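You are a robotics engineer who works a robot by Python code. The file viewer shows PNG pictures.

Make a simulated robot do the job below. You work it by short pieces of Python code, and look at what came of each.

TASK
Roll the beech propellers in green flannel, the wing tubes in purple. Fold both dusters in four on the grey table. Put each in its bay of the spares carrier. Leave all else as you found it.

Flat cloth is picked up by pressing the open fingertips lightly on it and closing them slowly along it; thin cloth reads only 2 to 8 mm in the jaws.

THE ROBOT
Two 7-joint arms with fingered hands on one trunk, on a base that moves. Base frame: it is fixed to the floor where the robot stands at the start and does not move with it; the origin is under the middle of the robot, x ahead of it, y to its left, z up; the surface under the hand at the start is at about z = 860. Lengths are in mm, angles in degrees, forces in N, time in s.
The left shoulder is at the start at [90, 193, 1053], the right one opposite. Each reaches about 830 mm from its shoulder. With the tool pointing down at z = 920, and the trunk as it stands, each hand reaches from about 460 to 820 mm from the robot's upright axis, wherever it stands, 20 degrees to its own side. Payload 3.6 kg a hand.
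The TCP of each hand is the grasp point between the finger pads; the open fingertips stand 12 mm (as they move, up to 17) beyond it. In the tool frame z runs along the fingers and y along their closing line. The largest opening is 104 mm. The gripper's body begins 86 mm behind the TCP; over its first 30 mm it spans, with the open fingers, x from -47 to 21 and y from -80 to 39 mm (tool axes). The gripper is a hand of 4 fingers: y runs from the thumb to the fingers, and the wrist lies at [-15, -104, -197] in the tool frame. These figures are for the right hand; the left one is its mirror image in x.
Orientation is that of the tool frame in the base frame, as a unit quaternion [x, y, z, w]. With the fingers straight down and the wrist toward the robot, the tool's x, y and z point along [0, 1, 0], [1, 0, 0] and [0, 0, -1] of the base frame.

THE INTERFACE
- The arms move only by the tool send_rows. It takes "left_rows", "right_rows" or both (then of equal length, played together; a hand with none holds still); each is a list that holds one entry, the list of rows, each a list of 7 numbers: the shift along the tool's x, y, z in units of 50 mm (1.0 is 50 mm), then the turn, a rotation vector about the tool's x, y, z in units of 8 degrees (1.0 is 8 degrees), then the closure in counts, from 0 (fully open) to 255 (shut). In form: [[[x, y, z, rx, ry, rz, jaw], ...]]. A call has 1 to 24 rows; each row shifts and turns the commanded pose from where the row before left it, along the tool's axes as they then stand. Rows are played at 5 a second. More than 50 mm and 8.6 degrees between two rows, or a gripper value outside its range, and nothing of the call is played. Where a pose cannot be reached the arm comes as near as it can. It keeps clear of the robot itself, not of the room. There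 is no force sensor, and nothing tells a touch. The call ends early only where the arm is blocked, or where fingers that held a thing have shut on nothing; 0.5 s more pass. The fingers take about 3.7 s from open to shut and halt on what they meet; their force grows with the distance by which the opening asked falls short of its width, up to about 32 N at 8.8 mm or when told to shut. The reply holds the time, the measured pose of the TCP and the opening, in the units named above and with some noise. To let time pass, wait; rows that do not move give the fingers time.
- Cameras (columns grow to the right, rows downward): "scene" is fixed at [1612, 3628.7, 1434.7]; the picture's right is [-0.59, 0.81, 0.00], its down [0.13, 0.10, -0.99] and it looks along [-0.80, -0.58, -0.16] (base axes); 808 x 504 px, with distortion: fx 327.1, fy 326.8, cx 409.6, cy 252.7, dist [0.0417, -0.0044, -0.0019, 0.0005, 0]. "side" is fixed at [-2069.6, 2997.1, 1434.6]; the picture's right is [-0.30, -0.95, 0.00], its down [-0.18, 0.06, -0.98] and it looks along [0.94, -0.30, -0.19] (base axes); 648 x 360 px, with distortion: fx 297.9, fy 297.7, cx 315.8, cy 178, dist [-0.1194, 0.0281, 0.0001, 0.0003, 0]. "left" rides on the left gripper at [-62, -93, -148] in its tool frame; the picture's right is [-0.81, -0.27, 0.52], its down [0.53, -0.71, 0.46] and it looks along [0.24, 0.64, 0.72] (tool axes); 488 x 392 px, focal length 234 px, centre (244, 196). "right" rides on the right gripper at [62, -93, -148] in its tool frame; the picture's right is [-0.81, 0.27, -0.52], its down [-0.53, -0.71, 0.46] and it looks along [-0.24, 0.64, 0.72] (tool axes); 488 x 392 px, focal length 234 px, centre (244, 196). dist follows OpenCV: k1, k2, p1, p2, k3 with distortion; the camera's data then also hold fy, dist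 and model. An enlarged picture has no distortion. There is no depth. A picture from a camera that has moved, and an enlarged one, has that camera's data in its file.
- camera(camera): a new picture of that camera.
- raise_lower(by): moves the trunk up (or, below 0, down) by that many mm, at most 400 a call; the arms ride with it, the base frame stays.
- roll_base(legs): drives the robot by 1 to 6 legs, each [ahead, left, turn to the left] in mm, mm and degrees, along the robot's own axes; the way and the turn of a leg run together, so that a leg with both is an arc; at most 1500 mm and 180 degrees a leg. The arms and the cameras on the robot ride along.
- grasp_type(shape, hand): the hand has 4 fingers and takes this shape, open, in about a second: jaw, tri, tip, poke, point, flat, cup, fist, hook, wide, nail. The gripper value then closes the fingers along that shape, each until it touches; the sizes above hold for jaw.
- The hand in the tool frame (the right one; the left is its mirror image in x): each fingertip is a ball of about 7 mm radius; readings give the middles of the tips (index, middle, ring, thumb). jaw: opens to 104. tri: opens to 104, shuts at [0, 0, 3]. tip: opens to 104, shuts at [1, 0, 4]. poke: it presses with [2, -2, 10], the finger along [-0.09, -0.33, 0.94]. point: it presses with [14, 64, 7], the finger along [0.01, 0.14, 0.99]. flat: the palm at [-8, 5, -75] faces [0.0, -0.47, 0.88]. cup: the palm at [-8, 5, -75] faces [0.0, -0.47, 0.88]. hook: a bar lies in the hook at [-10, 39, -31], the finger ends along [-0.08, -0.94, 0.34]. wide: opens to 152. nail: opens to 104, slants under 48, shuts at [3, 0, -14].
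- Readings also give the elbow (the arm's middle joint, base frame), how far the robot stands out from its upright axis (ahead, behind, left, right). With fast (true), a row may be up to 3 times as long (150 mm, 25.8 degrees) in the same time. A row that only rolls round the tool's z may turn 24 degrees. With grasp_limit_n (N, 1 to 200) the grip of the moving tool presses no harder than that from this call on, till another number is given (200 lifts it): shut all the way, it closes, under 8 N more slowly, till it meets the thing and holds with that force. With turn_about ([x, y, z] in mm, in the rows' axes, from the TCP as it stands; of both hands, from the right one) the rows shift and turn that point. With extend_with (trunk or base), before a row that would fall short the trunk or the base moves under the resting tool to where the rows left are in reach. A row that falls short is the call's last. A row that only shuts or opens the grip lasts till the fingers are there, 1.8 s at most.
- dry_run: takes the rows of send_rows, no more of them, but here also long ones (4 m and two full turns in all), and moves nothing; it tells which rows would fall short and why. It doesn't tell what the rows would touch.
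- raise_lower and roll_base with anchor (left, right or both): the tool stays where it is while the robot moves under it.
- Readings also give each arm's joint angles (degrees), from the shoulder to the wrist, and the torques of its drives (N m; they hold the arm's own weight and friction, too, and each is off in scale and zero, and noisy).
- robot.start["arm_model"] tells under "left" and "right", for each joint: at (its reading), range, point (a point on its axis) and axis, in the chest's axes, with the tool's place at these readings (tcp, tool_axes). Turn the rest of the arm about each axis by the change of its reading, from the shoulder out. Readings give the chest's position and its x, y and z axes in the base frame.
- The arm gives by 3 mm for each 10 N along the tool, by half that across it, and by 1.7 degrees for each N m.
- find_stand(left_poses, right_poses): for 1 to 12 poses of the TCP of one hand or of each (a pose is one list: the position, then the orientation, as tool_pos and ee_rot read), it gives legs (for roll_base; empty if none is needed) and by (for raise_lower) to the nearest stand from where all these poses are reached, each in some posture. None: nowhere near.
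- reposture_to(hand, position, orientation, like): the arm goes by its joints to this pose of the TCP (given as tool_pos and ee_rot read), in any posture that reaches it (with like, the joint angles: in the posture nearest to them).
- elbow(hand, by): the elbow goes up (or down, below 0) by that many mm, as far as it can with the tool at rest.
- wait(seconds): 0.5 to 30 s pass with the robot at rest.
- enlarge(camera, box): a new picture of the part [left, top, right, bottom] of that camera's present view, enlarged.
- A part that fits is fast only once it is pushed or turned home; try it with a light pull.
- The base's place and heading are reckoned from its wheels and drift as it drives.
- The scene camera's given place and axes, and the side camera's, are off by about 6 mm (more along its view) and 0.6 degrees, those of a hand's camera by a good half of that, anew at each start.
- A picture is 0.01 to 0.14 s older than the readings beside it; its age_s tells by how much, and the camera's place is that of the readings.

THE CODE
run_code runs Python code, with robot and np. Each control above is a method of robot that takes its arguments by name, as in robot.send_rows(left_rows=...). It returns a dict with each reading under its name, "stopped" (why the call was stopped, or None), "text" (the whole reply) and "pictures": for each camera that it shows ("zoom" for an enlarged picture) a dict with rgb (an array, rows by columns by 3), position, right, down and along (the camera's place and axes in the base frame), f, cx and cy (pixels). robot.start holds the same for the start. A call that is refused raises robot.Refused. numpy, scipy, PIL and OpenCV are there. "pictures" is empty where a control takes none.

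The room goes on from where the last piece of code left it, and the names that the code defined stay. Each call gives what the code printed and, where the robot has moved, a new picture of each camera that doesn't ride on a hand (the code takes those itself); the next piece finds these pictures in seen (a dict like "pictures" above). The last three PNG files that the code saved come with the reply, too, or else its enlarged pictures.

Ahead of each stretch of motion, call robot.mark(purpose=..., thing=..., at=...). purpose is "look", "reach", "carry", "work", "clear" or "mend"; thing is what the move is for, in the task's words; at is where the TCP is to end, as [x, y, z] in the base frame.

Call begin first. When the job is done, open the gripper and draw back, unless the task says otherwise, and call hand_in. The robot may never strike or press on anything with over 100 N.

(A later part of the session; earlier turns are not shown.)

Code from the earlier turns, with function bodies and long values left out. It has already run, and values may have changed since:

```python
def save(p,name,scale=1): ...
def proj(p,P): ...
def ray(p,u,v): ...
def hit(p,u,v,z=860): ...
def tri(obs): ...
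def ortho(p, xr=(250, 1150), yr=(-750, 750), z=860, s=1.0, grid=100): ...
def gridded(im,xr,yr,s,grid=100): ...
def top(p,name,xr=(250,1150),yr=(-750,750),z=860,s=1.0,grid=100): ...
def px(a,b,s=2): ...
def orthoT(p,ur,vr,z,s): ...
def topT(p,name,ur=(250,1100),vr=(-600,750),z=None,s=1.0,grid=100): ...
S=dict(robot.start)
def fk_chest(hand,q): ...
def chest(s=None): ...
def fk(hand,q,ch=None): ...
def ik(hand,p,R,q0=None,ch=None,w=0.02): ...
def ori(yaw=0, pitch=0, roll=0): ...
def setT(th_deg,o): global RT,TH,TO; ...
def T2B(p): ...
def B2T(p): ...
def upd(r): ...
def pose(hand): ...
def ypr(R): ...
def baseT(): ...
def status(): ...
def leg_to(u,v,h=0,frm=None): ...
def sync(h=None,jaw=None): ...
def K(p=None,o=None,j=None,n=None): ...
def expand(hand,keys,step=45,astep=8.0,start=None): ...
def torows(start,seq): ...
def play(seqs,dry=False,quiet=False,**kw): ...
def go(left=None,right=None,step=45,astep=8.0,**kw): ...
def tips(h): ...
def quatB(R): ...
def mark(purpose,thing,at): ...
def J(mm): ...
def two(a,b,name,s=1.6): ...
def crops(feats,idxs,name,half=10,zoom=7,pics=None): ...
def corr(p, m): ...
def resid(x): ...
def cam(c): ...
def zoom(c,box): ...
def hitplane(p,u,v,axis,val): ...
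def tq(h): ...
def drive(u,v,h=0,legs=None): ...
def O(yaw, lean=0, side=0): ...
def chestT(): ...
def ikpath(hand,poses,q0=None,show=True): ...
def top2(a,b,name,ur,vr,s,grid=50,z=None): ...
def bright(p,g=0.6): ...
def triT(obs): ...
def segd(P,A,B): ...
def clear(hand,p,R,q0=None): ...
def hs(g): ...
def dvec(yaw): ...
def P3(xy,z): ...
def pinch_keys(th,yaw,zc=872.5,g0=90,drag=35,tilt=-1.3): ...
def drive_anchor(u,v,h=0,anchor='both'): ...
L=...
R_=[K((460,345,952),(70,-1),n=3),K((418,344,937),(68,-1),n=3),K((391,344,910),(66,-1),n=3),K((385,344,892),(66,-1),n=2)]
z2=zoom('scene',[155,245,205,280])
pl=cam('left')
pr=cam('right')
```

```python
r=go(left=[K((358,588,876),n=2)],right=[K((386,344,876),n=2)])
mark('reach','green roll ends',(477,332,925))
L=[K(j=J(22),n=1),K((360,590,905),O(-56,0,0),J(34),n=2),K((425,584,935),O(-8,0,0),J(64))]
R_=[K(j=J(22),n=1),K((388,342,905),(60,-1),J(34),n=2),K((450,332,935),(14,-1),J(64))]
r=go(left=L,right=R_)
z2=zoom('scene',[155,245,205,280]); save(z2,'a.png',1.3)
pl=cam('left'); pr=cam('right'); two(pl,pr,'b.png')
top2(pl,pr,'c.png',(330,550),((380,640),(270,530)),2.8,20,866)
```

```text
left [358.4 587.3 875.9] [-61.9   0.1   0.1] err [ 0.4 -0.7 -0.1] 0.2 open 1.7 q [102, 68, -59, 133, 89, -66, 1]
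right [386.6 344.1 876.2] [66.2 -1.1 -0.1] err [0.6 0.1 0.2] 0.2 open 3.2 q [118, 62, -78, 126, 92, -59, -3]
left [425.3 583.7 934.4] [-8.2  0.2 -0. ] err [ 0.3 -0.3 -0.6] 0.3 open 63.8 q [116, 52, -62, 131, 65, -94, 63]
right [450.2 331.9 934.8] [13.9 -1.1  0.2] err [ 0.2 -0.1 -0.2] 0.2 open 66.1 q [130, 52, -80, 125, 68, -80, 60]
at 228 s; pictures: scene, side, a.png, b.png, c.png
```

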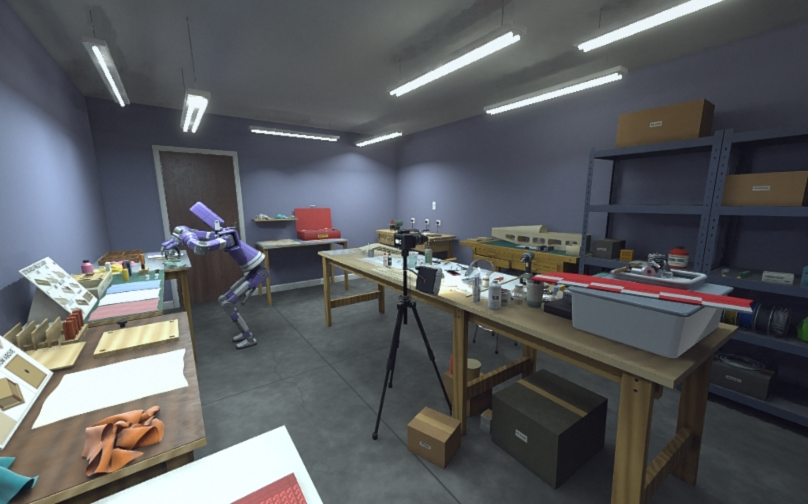

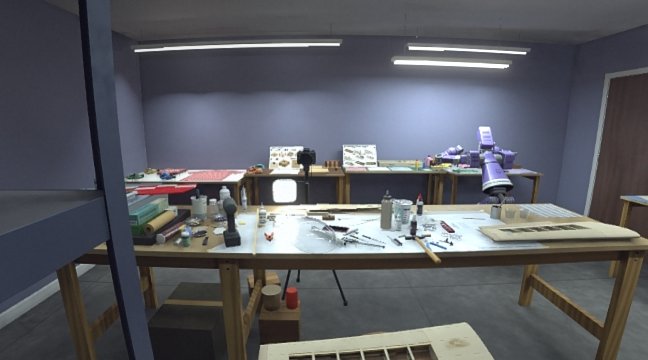

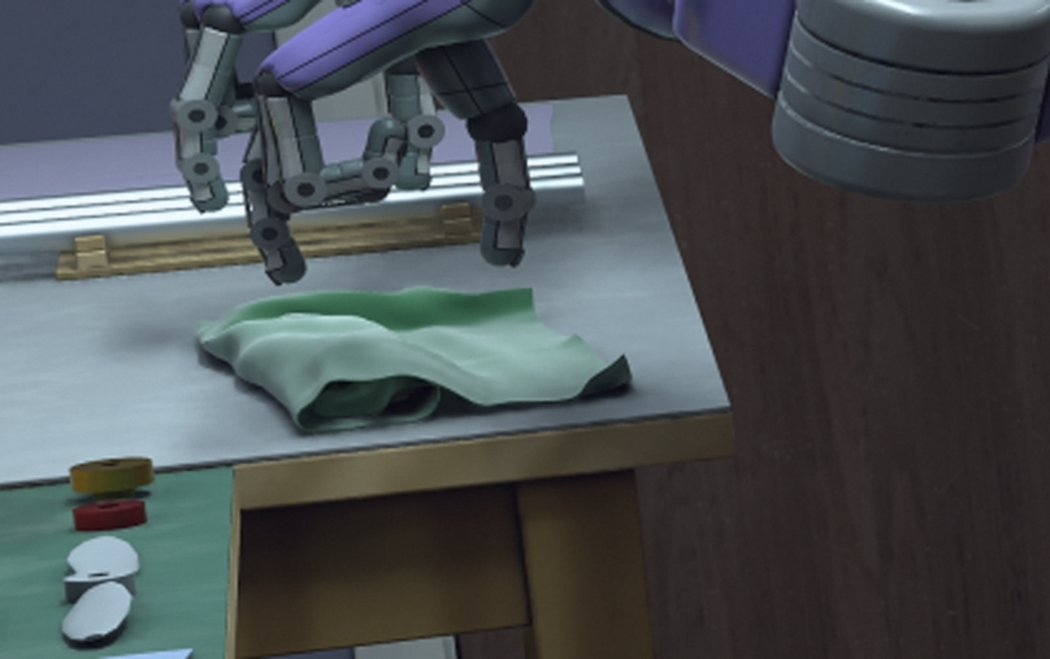

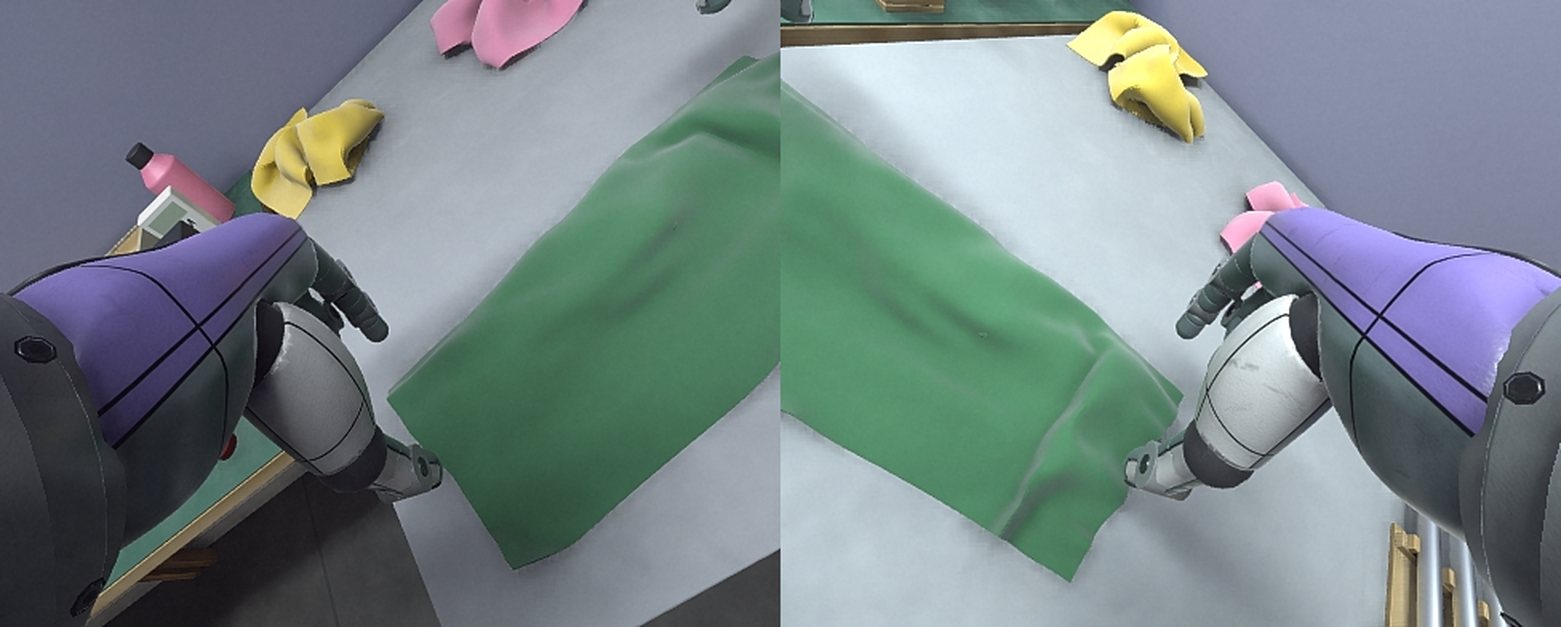

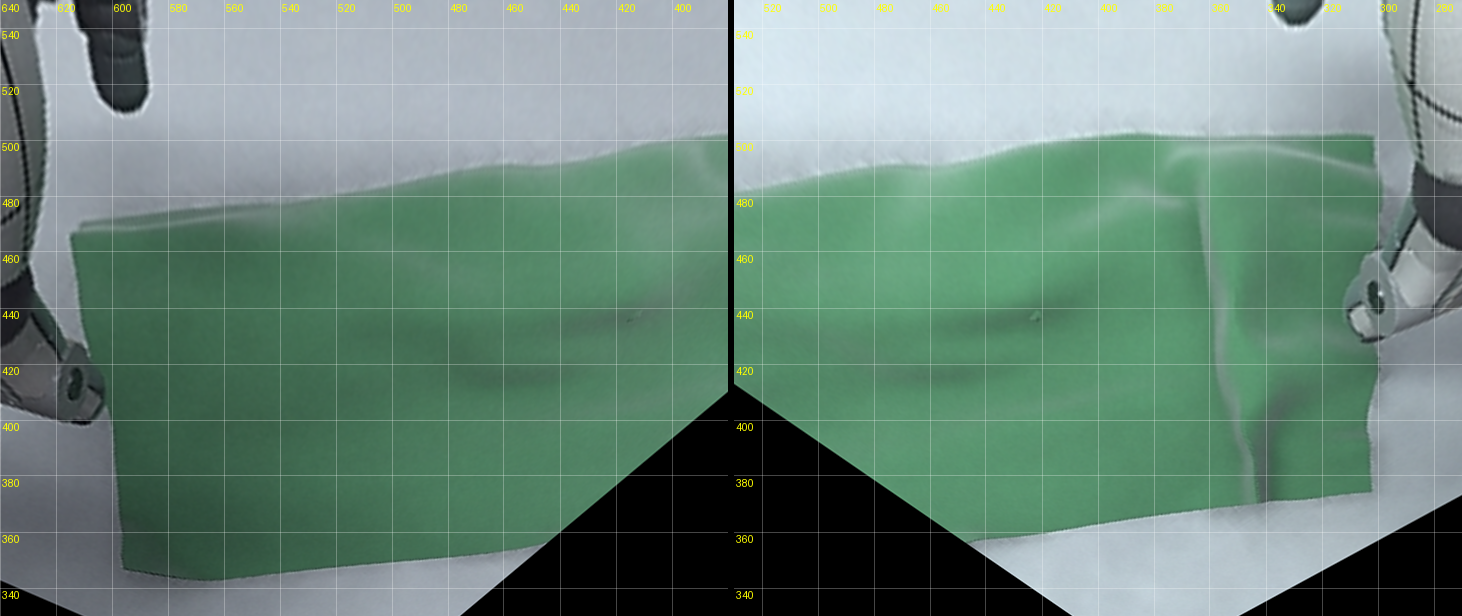

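```python
cl=(445,584); cr=(474,333)
mark('reach','green roll ends',(474,333,871))
def endkeys(c,yaw,g=66,zc=872.0):
    return [K(P3(c,900),(yaw,0),J(g),n=2),K(P3(c,878),(yaw,0),J(g),n=2),K(P3(c,zc),(yaw,0),J(g),n=2),
            K(P3(c,zc-0.3),(yaw,-1),J(36),n=6),K(P3(c,zc-1.2),(yaw,-4),J(10),n=6),K(j=255)]
r=go(left=endkeys(cl,2),right=endkeys(cr,6),grasp_limit_n=12)
print(tips('left').round(1),tips('right').round(1))
z2=zoom('scene',[155,245,205,280]); save(z2,'a.png',1.3)
pl=cam('left'); pr=cam('right'); two(pl,pr,'b.png')
```

```text
left [445.3 583.8 872.1] [ 1.9 -3.9  0.2] err [ 0.3 -0.2  1.3] 0.3 open 10.4 q [108, 50, -69, 132, 46, -94, 75]
right [474.1 333.1 872.1] [ 5.6 -3.9 -0.1] err [0.1 0.1 1.3] 0.4 open 10.4 q [122, 50, -85, 125, 51, -79, 71]
[[452.3 583.3 869.8]
 [439.  591.7 930.1]
 [435.4 607.9 936.6]
 [437.  582.9 870.7]] [[482.2 335.9 869.7]
 [467.7 324.3 925. ]
 [465.2 307.3 932.5]
 [463.2 332.2 870.5]]
at 233 s; pictures: scene, side, a.png, b.png
```

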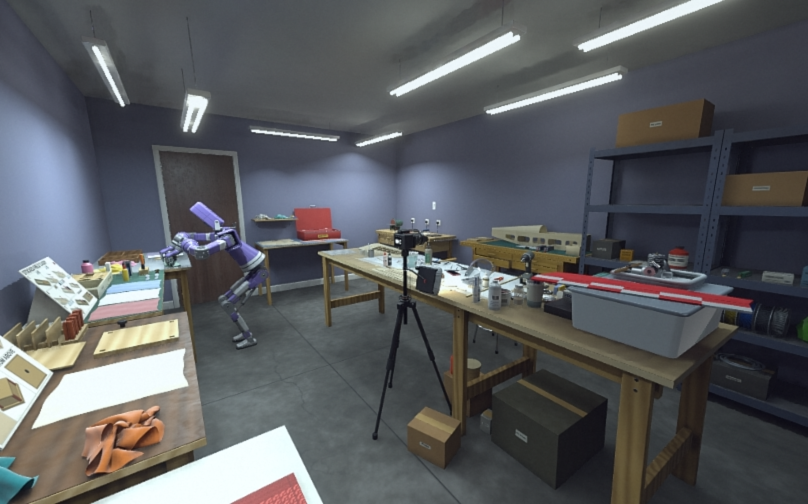

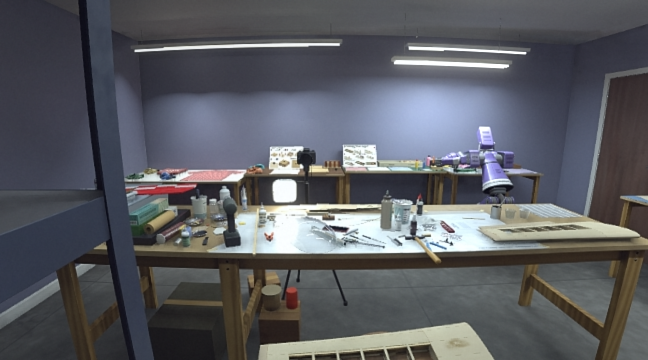

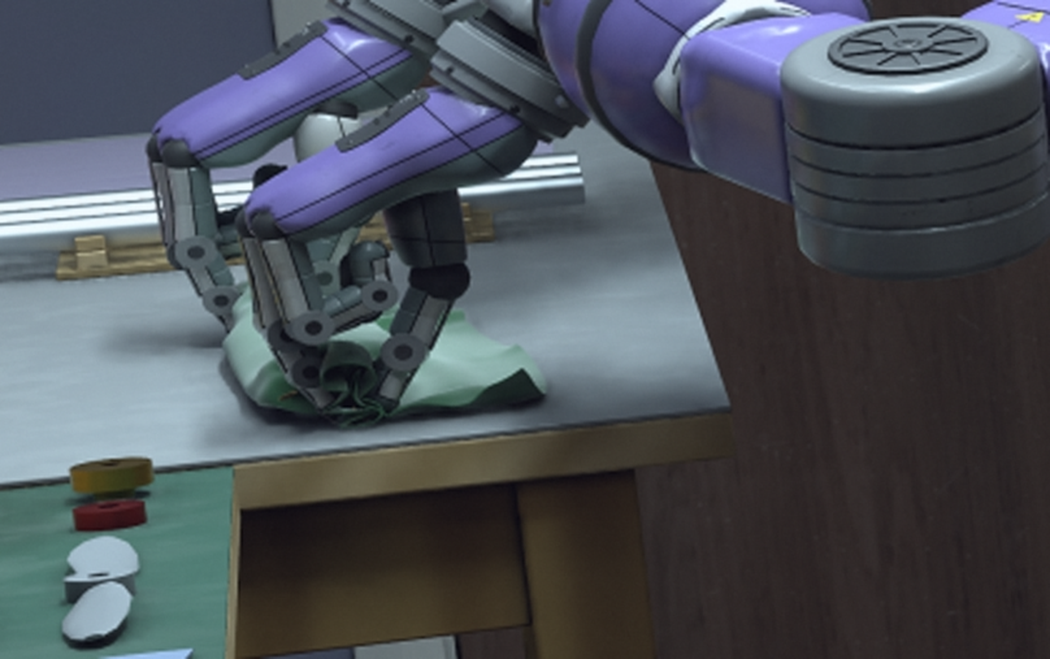

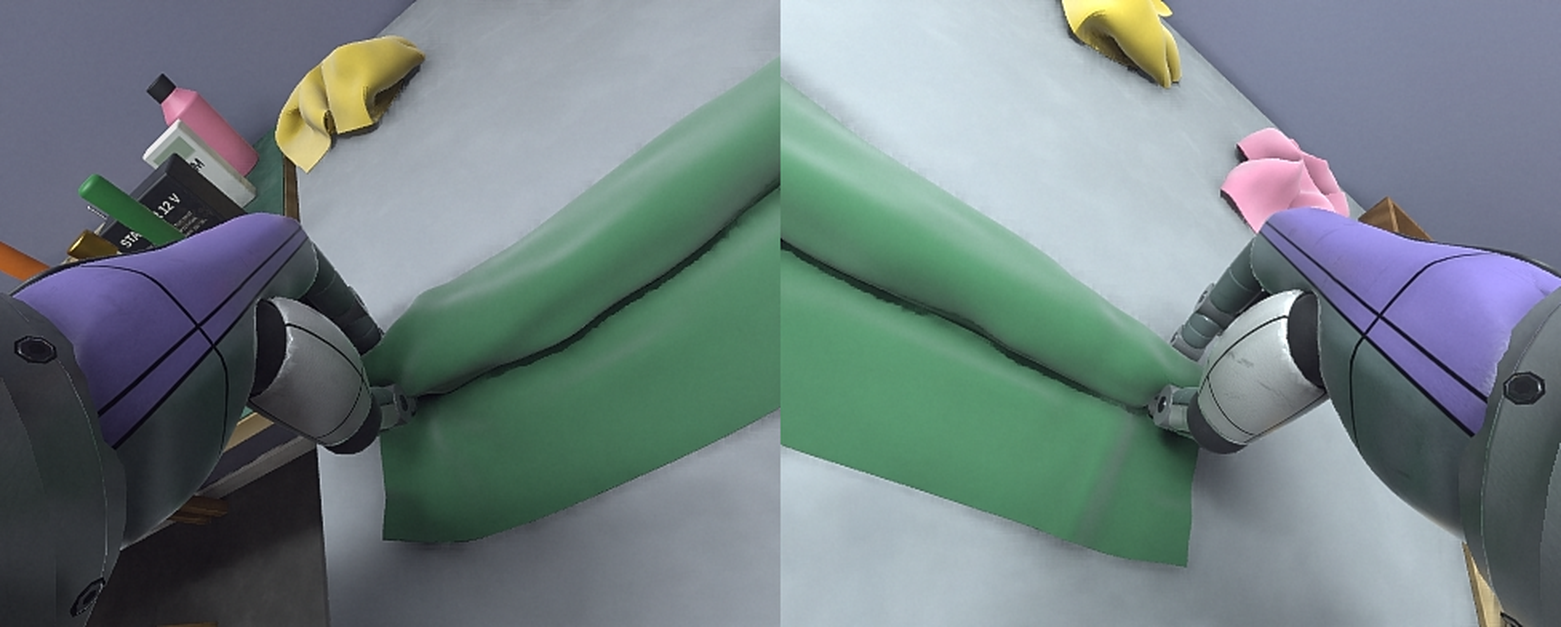

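```python
mark('work','green roll: lift so the tail can go under',(478,332,940))
L=[K((446,584.5,885),(2,-5),n=2),K((450,585,910),(1,-9),n=3),K((458,585.5,940),(0,-15),n=3)]
R_=[K((474,332.5,885),(6,-5),n=2),K((474,332,910),(5,-9),n=3),K((474,331.5,940),(4,-15),n=3)]
r=go(left=L,right=R_)
z2=zoom('scene',[155,238,205,276]); save(z2,'a.png',1.3)
pl=cam('left'); pr=cam('right'); two(pl,pr,'b.png')
```

```text
left [458.  584.6 940.3] [ -0.  -14.9  -0.1] err [ 0.  -0.9  0.3] 0.2 open 8.1 q [114, 52, -65, 136, 45, -95, 73]
right [474.7 331.5 940.5] [  3.7 -15.1   0. ] err [ 0.7 -0.   0.5] 0.3 open 7.2 q [128, 52, -81, 131, 48, -84, 76]
at 236 s; pictures: scene, side, a.png, b.png
```

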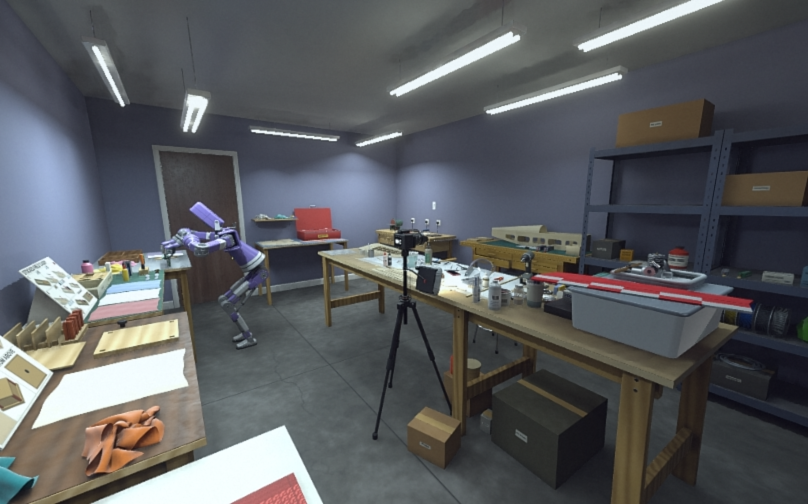

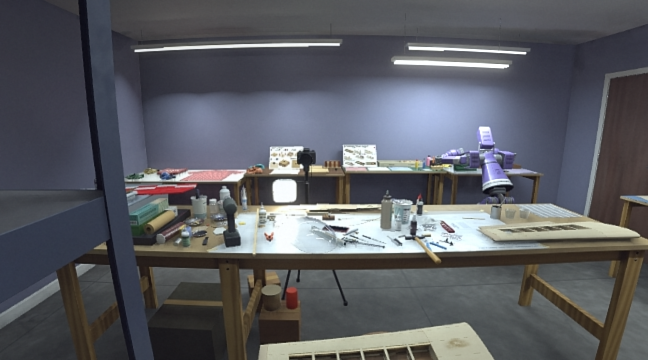

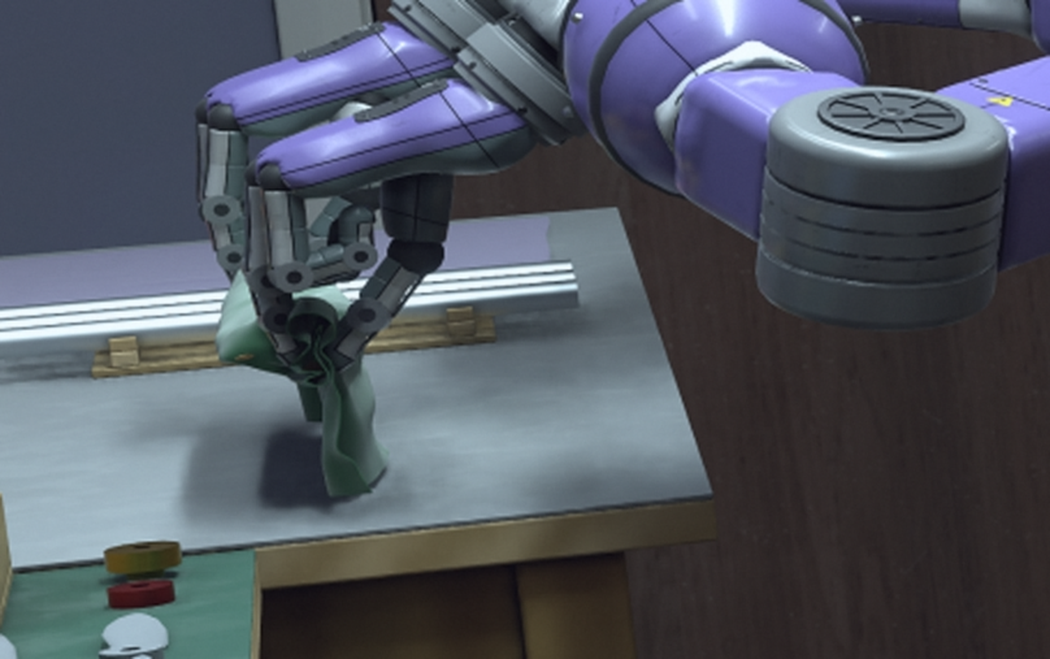

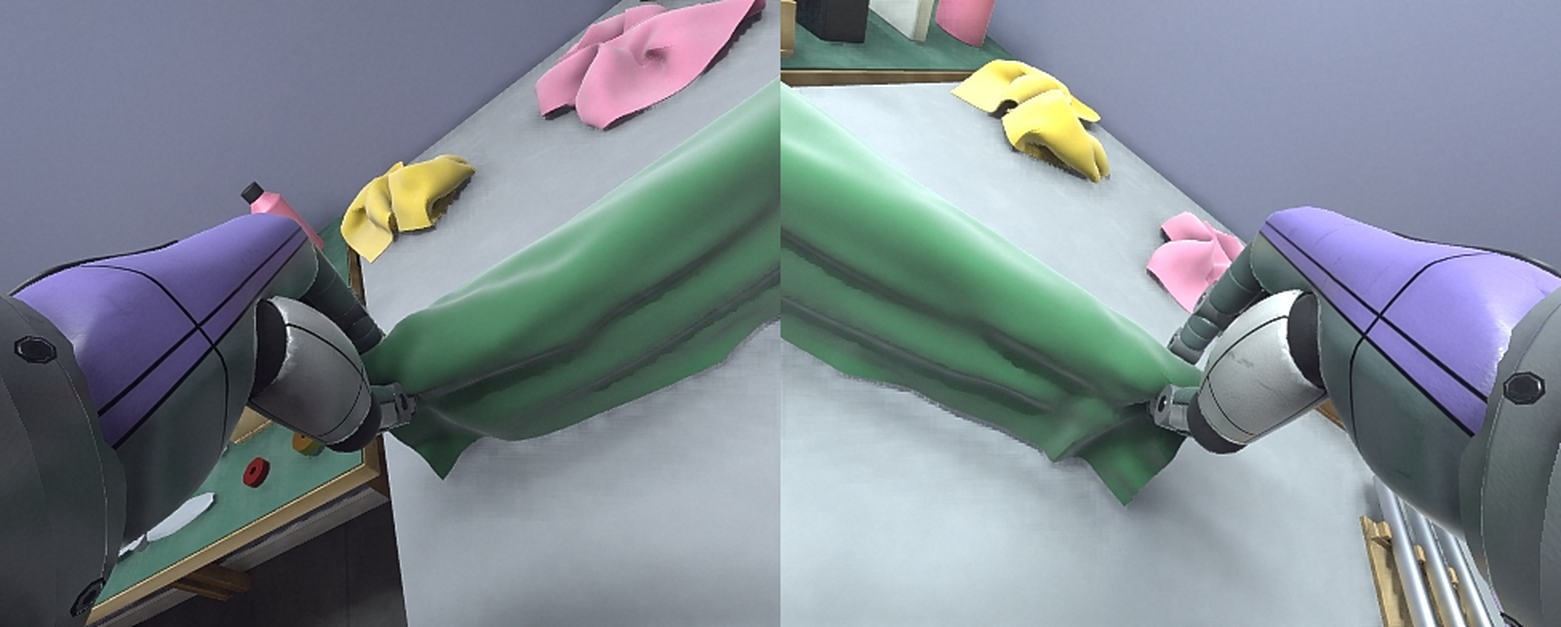

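```python
mark('work','green roll: roll it onto its tail',(372,332,878))
def lay(v,du,yaw):
    return [K((460+du,v,921),(yaw,-15),n=2),K((442+du,v,907),(yaw,-12),n=2),K((415+du,v,895),(yaw,-3),n=3),K((385+du,v,886),(yaw,10),n=3),K((368+du,v,880),(yaw,20),n=3),K((366+du,v,878),(yaw,27),n=2)]
L=lay(585.5,-4,0); R_=lay(331.5,6,3)
go(left=L,right=R_,dry=True)
for h,ks in (('left',L),('right',R_)):
    q=None
    for k in ks:
        q,e,er=ik(h,k['p'],k['R'],q,chestT()); print(h,q.round(0),round(e,1),round(er,2))
```

```text
every row is in reach
left fingertips at the last pose, as now bent (base frame): [[527.0, 446.0, 872.0], [547.0, 449.0, 931.0], [554.0, 465.0, 939.0], [515.0, 451.0, 880.0]]
right fingertips at the last pose, as now bent (base frame): [[460.0, 207.0, 873.0], [476.0, 191.0, 933.0], [474.0, 174.0, 939.0], [445.0, 207.0, 881.0]]
left [111.  53. -67. 137.  41. -93.  74.] 0.0 0.0
left [110.  53. -67. 139.  43. -95.  76.] 0.0 0.0
left [111.  53. -66. 138.  53. -98.  76.] 0.0 0.0
left [ 112.   51.  -64.  135.   67. -101.   75.] 0.0 0.0
left [ 111.   50.  -64.  130.   76. -104.   74.] 0.0 0.0
left [ 112.   48.  -64.  124.   81. -105.   72.] 0.0 0.0
right [125.  52. -83. 134.  44. -84.  79.] 0.0 0.0
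right [125.  52. -83. 136.  46. -86.  80.] 0.0 0.0
right [125.  52. -82. 135.  56. -88.  79.] 0.0 0.0
right [126.  50. -81. 132.  70. -91.  77.] 0.0 0.0
right [126.  49. -80. 127.  80. -93.  74.] 0.0 0.0
right [125.  47. -80. 121.  86. -95.  71.] 0.0 0.0
at 236 s; pictures: scene, side
```

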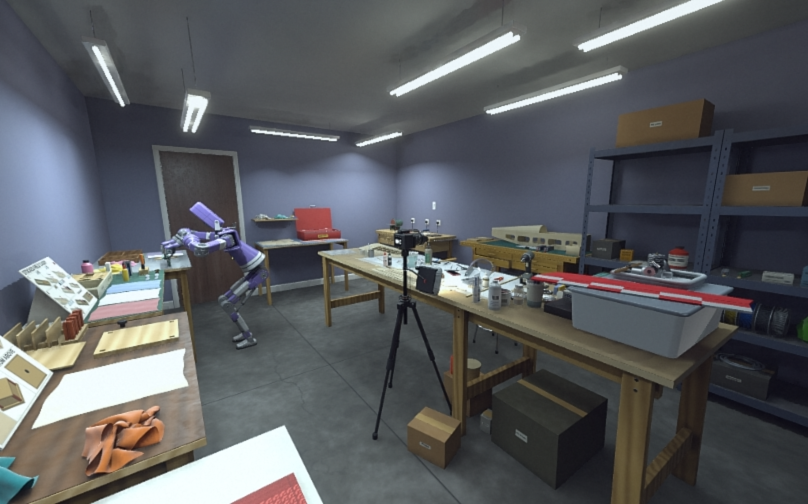

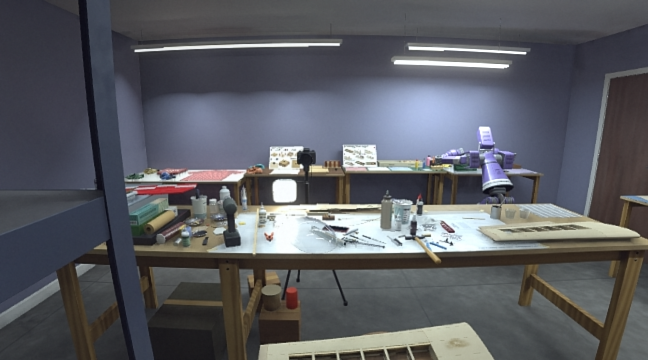

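```python
r=go(left=L[:3],right=R_[:3])
z2=zoom('scene',[155,243,205,280]); save(z2,'a.png',1.3)
pl=cam('left'); pr=cam('right'); two(pl,pr,'b.png')
```

```text
left [411.4 585.1 895.3] [-0.  -3.1  0.1] err [ 0.4 -0.4  0.3] 0.2 open 8.1 q [111, 53, -66, 138, 53, -98, 76]
right [420.7 332.  895.7] [ 2.8 -2.9 -0.2] err [-0.3  0.5  0.7] 0.3 open 7.2 q [125, 52, -82, 135, 56, -88, 80]
at 238 s; pictures: scene, side, a.png, b.png
```

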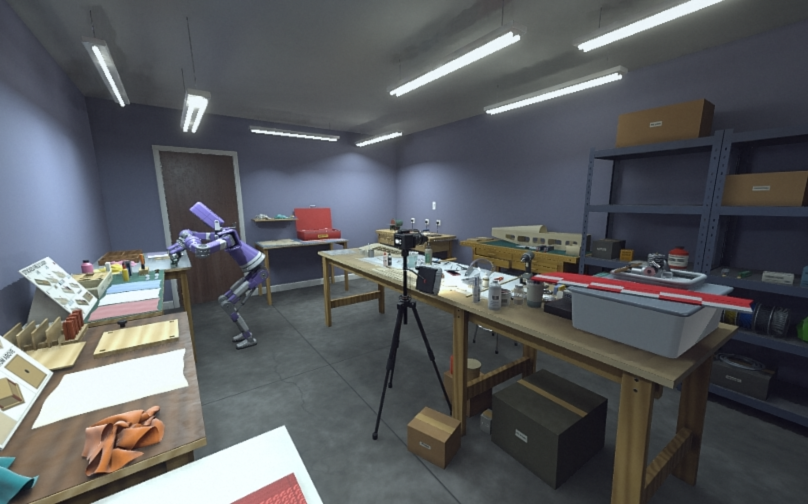

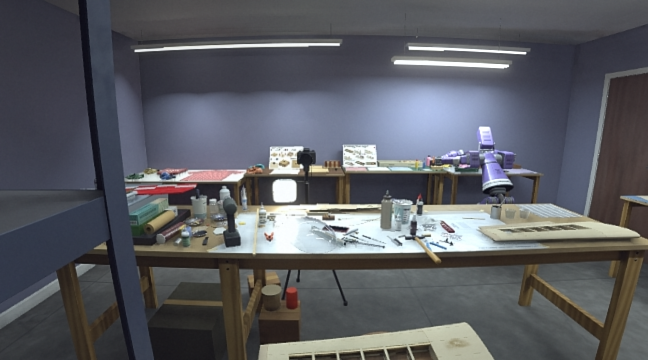

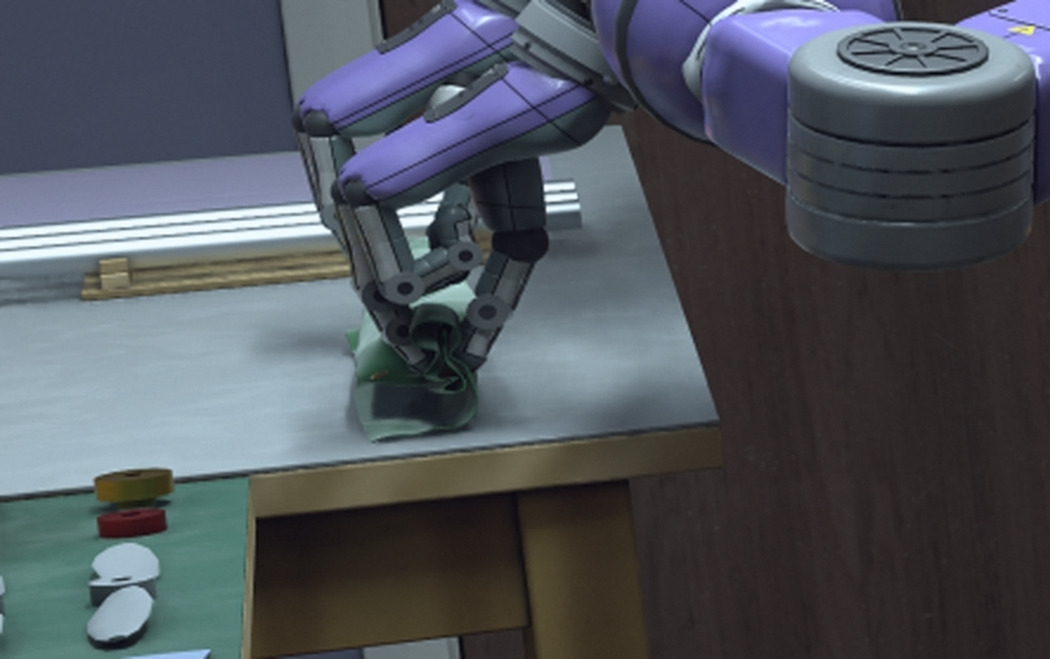

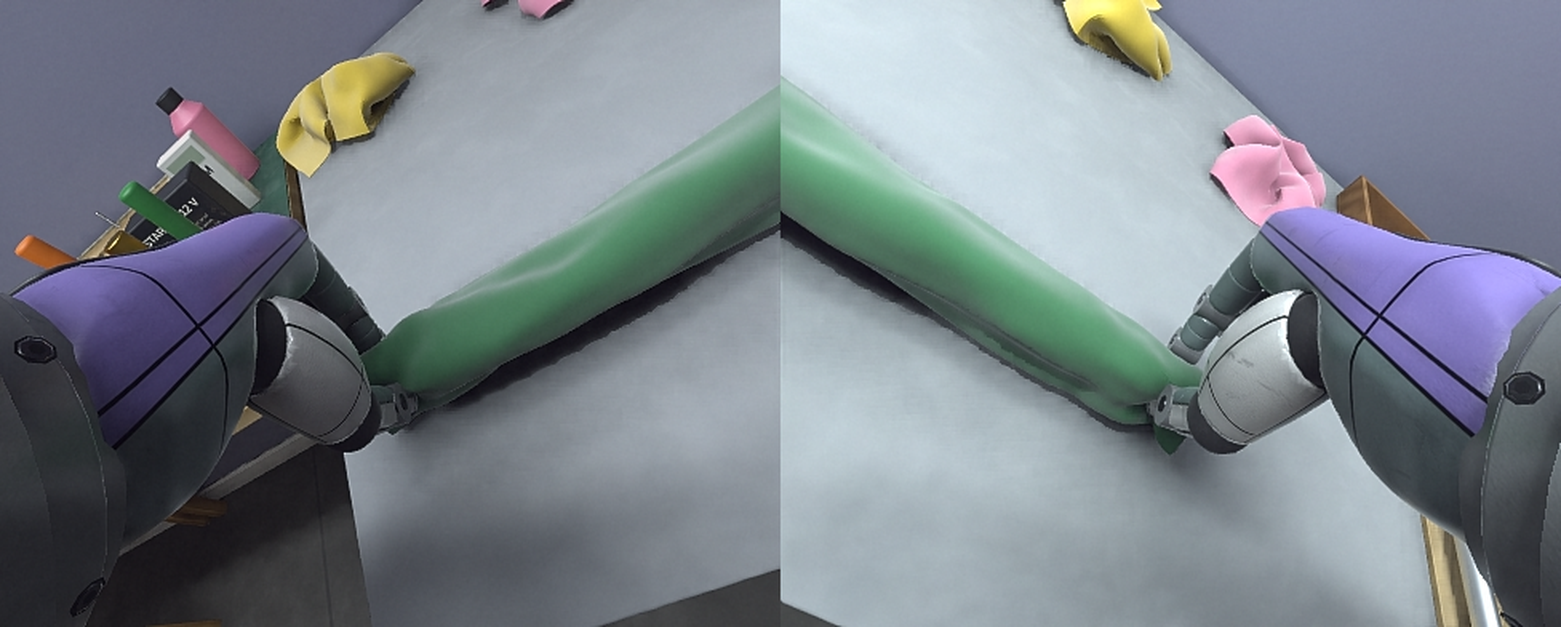

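```python
r=go(left=L[3:],right=R_[3:])
print(tips('left').round(1),tips('right').round(1))
z2=zoom('scene',[155,243,205,280]); save(z2,'a.png',1.3)
pl=cam('left'); pr=cam('right'); two(pl,pr,'b.png')
```

```text
left [362.2 584.7 879.1] [-0.  27.2 -0.1] err [ 0.2 -0.8  1.1] 0.2 open 8.1 q [113, 48, -66, 124, 82, -104, 72]
right [372.6 331.6 879.4] [ 2.9 27.3  0.3] err [0.6 0.1 1.4] 0.4 open 7.0 q [126, 47, -82, 121, 86, -94, 70]
[[368.2 584.2 872.9]
 [387.1 593.1 931.8]
 [388.6 609.8 939.9]
 [355.2 584.8 881. ]] [[375.6 334.2 874.5]
 [397.4 324.8 933.9]
 [400.6 307.4 939.9]
 [362.7 331.5 881.8]]
at 241 s; pictures: scene, side, a.png, b.png
```

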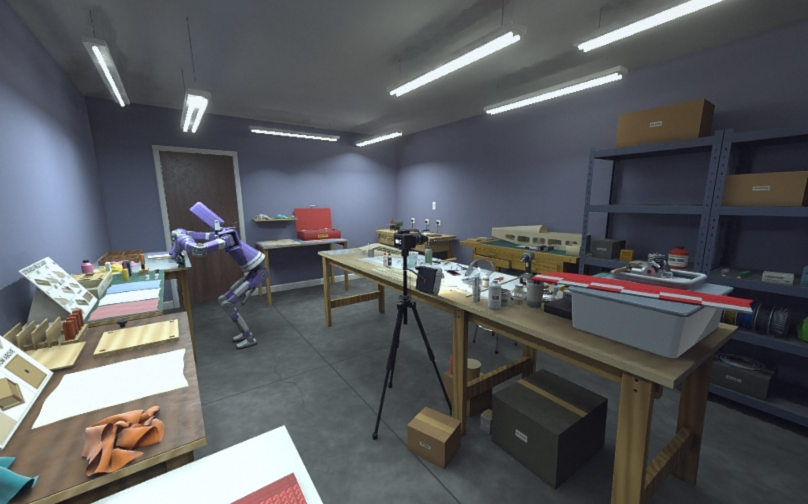

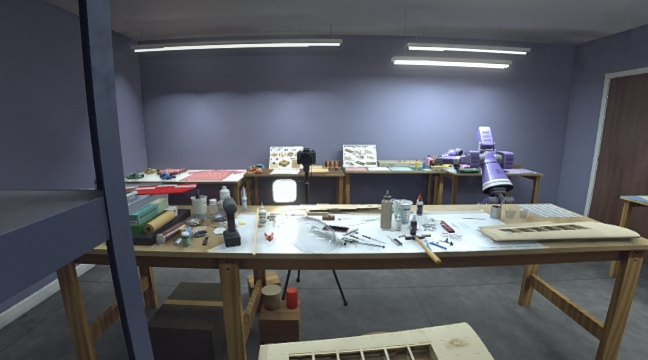

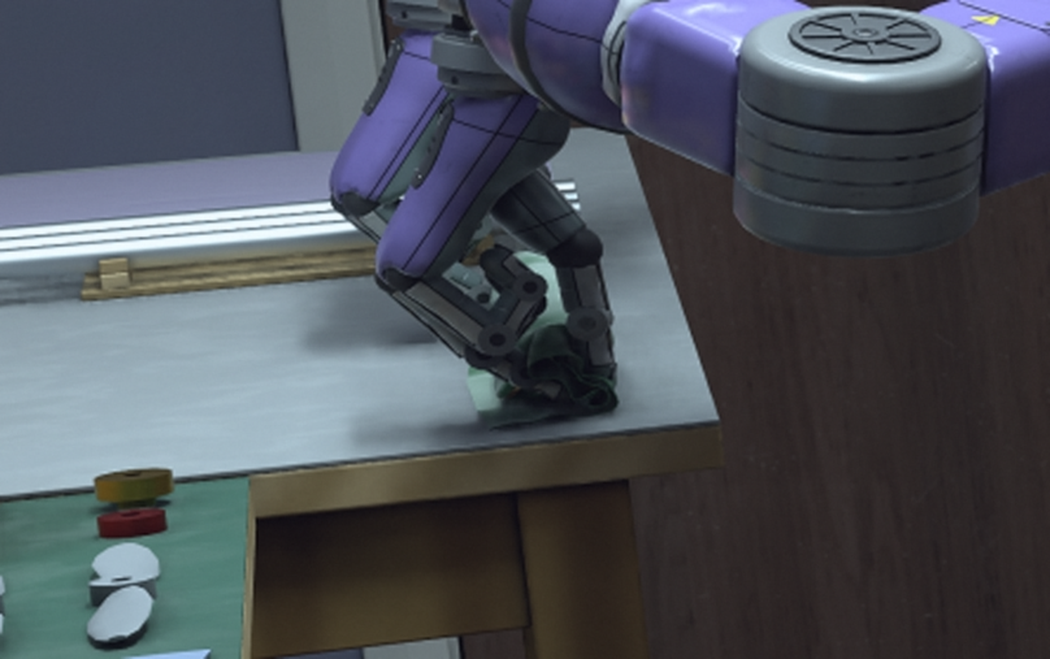

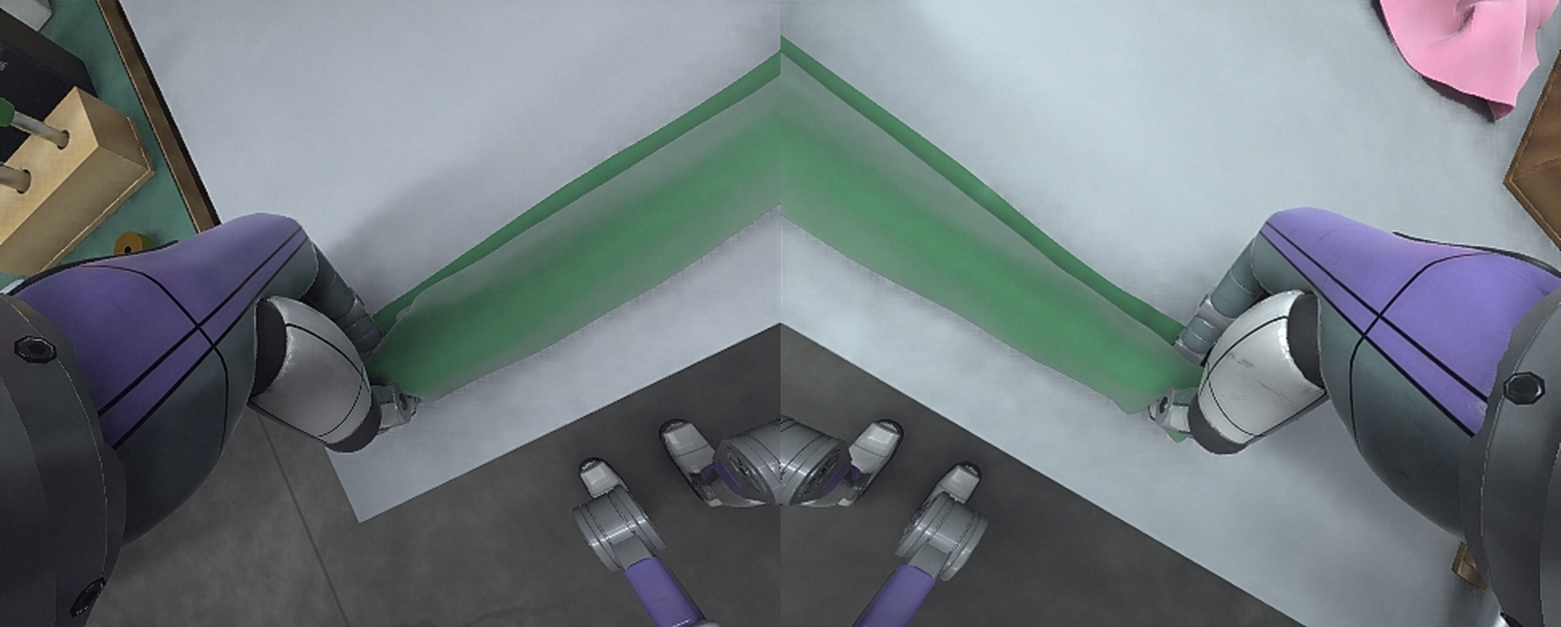

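```python
mark('clear','green roll',(420,320,990))
def rel(u,v,yaw,dv):
    return [K((u+1,v,882),(yaw,24),J(22),n=2),K((u+4,v+dv*0.2,887),(yaw,15),J(48),n=4),K((u+6,v+dv*0.6,915),(yaw,8),J(56),n=2)]
L=rel(362,585.5,0,8)+[K((400,600,990),(-25,0),J(56))]
R_=rel(372,331.5,3,-8)+[K((400,315,990),(25,0),J(56))]
r=go(left=L,right=R_)
z2=zoom('scene',[160,248,200,278]); save(z2,'a.png',1.3)
pl=cam('left'); pr=cam('right'); two(pl,pr,'b.png')
top2(pl,pr,'c.png',(300,460),((380,640),(270,530)),2.8,20,870)
```

```text
left [400.4 599.8 990.5] [-25.3   0.    0. ] err [ 0.4 -0.2  0.5] 0.3 open 54.5 q [120, 59, -55, 129, 82, -89, 43]
right [400.6 314.4 990.8] [25.   0.2  0.1] err [ 0.6 -0.6  0.8] 0.3 open 56.0 q [134, 59, -70, 129, 84, -82, 46]
at 244 s; pictures: scene, side, a.png, b.png, c.png
```

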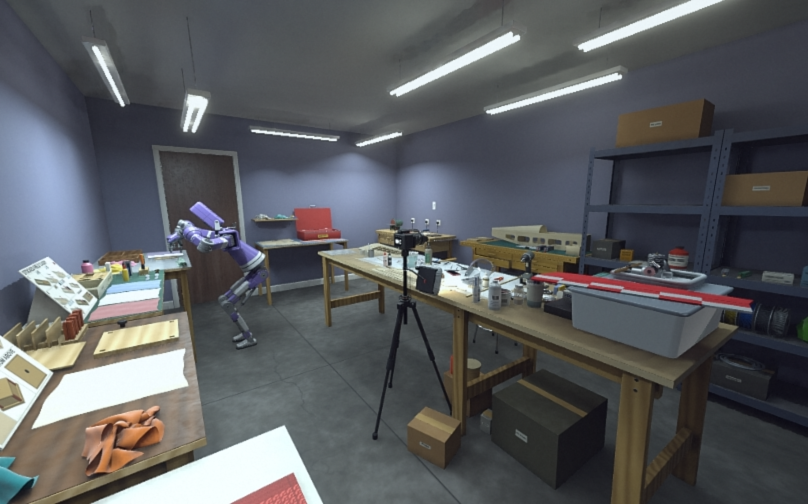

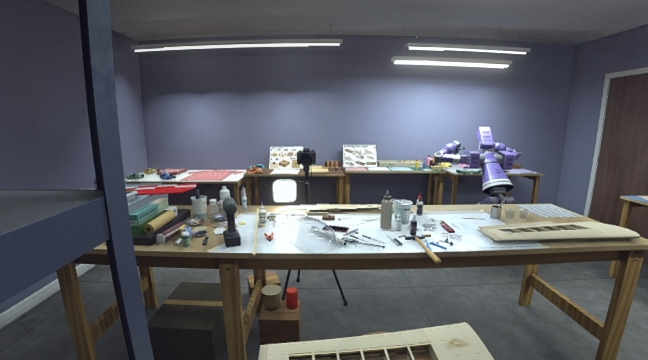

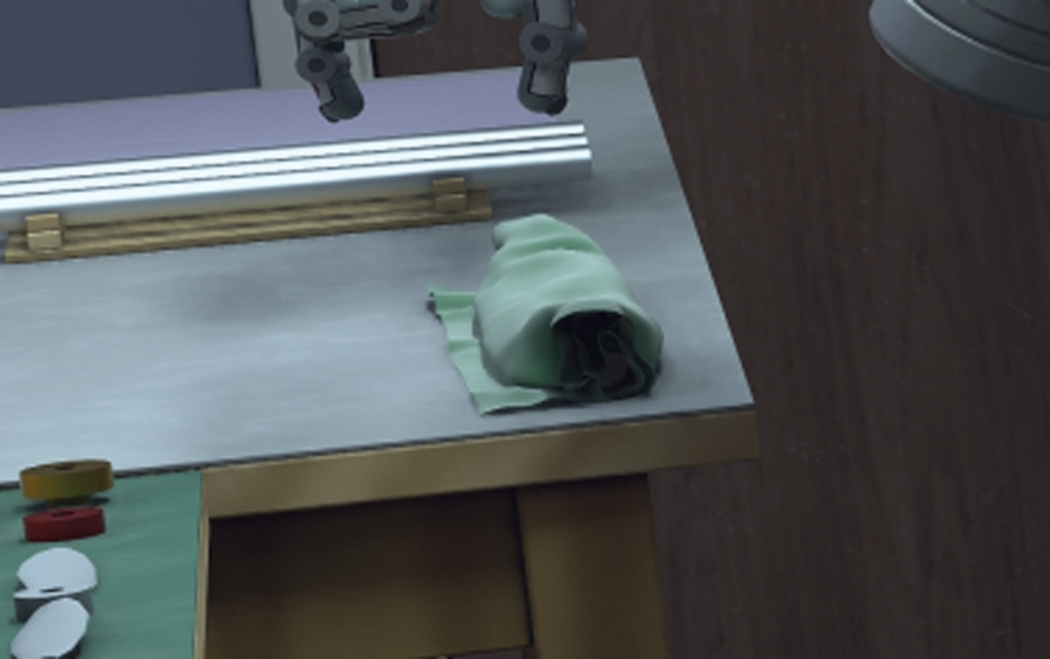

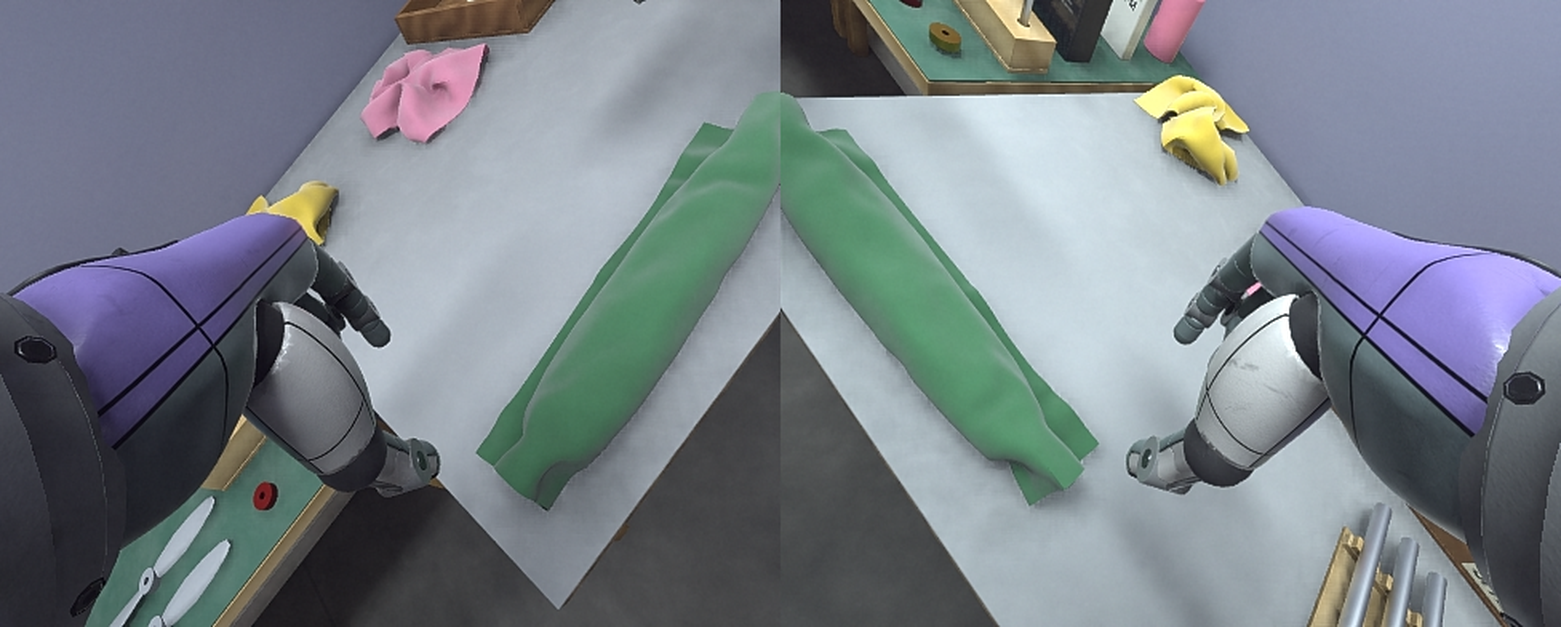

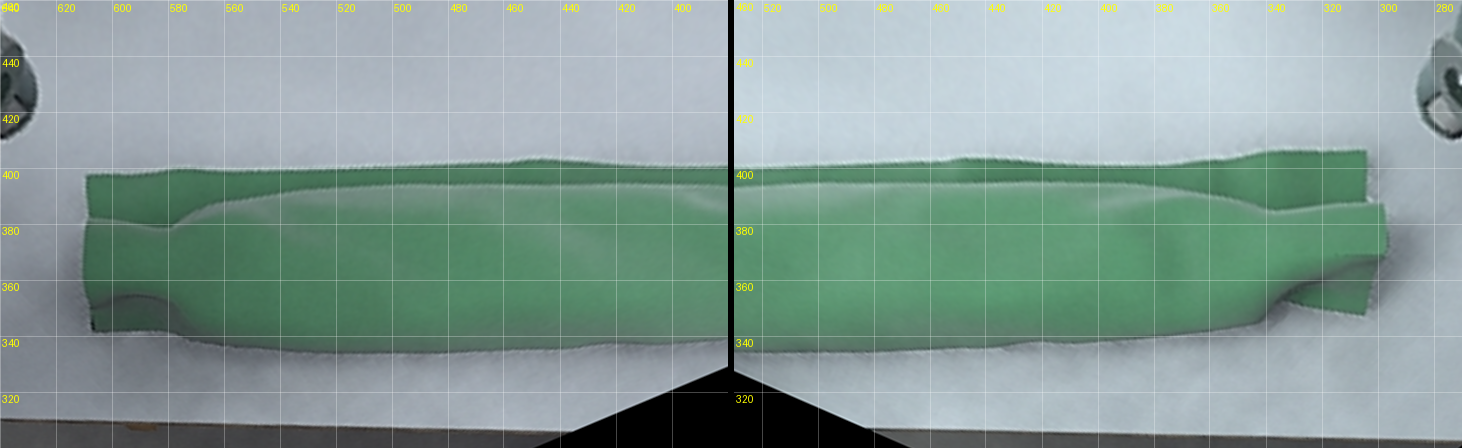

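```python
z2=zoom('scene',[150,200,330,360]); save(z2,'a.png',1.4)
z3=zoom('side',[440,120,648,250]); save(z3,'b.png',1.6)
print({k:S[k] for k in S if k not in ('pictures','text')}.keys())
print(S['text'][-1500:])
```

```text
dict_keys(['stopped', 't', 'left_tool_pos', 'left_ee_rot', 'left_opening', 'left_shape', 'left_fingertips', 'left_joint angles', 'left_joint torques', 'left_elbow', 'right_tool_pos', 'right_ee_rot', 'right_opening', 'right_shape', 'right_fingertips', 'right_joint angles', 'right_joint torques', 'right_elbow', 'trunk travel left (down, up)', 'robot x, y, heading', 'stands out', 'chest position', 'chest axes', 'arm_model', "left joints allow a turn about the tool's z of", "right joints allow a turn about the tool's z of", 'right hand out of reach, approached as far as the arm can', 'stopped in row 11 (right hand)', 'stopped in row 8 (right hand)'])
t: 244.1
left_tool_pos: [562.2, 451.6, 990.5]
left_ee_rot: [0.916, 0.4, 0.0, 0.0]
left_opening: 54.5
left_shape: tip
left_fingertips: [[0.1, 35.2, 3.2], [9.4, -3.6, -47.1], [24.8, -8.3, -54.6], [-0.8, -36.0, 3.3]]
left_joint angles: [120.2, 58.9, -54.6, 129.3, 82.0, -89.0, 42.8]
left_joint torques: [10.11, 1.05, 5.07, -1.09, -0.4, 0.78, 0.01]
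left_elbow: [475.0, 791.0, 1056.0]
right_tool_pos: [476.6, 179.4, 990.8]
right_ee_rot: [0.659, 0.752, -0.001, -0.002]
right_opening: 56.0
right_shape: tip
right_fingertips: [[-0.3, 35.0, 4.3], [-9.6, -3.7, -46.5], [-24.8, -7.3, -54.8], [0.2, -36.0, 3.2]]
right_joint angles: [133.5, 58.9, -70.4, 128.9, 84.0, -82.3, 46.5]
right_joint torques: [6.73, -1.32, 8.33, -2.02, -0.36, 0.57, 0.16]
right_elbow: [203.0, -60.0, 1091.0]
left joints allow a turn about the tool's z of: [200.0, -140.0]
right joints allow a turn about the tool's z of: [140.0, -200.0]
trunk travel left (down, up): [-282.0, 254.0]
robot x, y, heading: [80.9, 449.5, -17.7]
stands out: [510.0, 290.0, 520.0, 510.0]
chest position: [149.9, 424.4, 1066.0]
chest axes: [[0.7796, -0.2485, -0.5749], [0.3037, 0.9528, 0.0001], [0.5477, -0.1746, 0.8182]]
at 244 s; pictures: a.png, b.png
```

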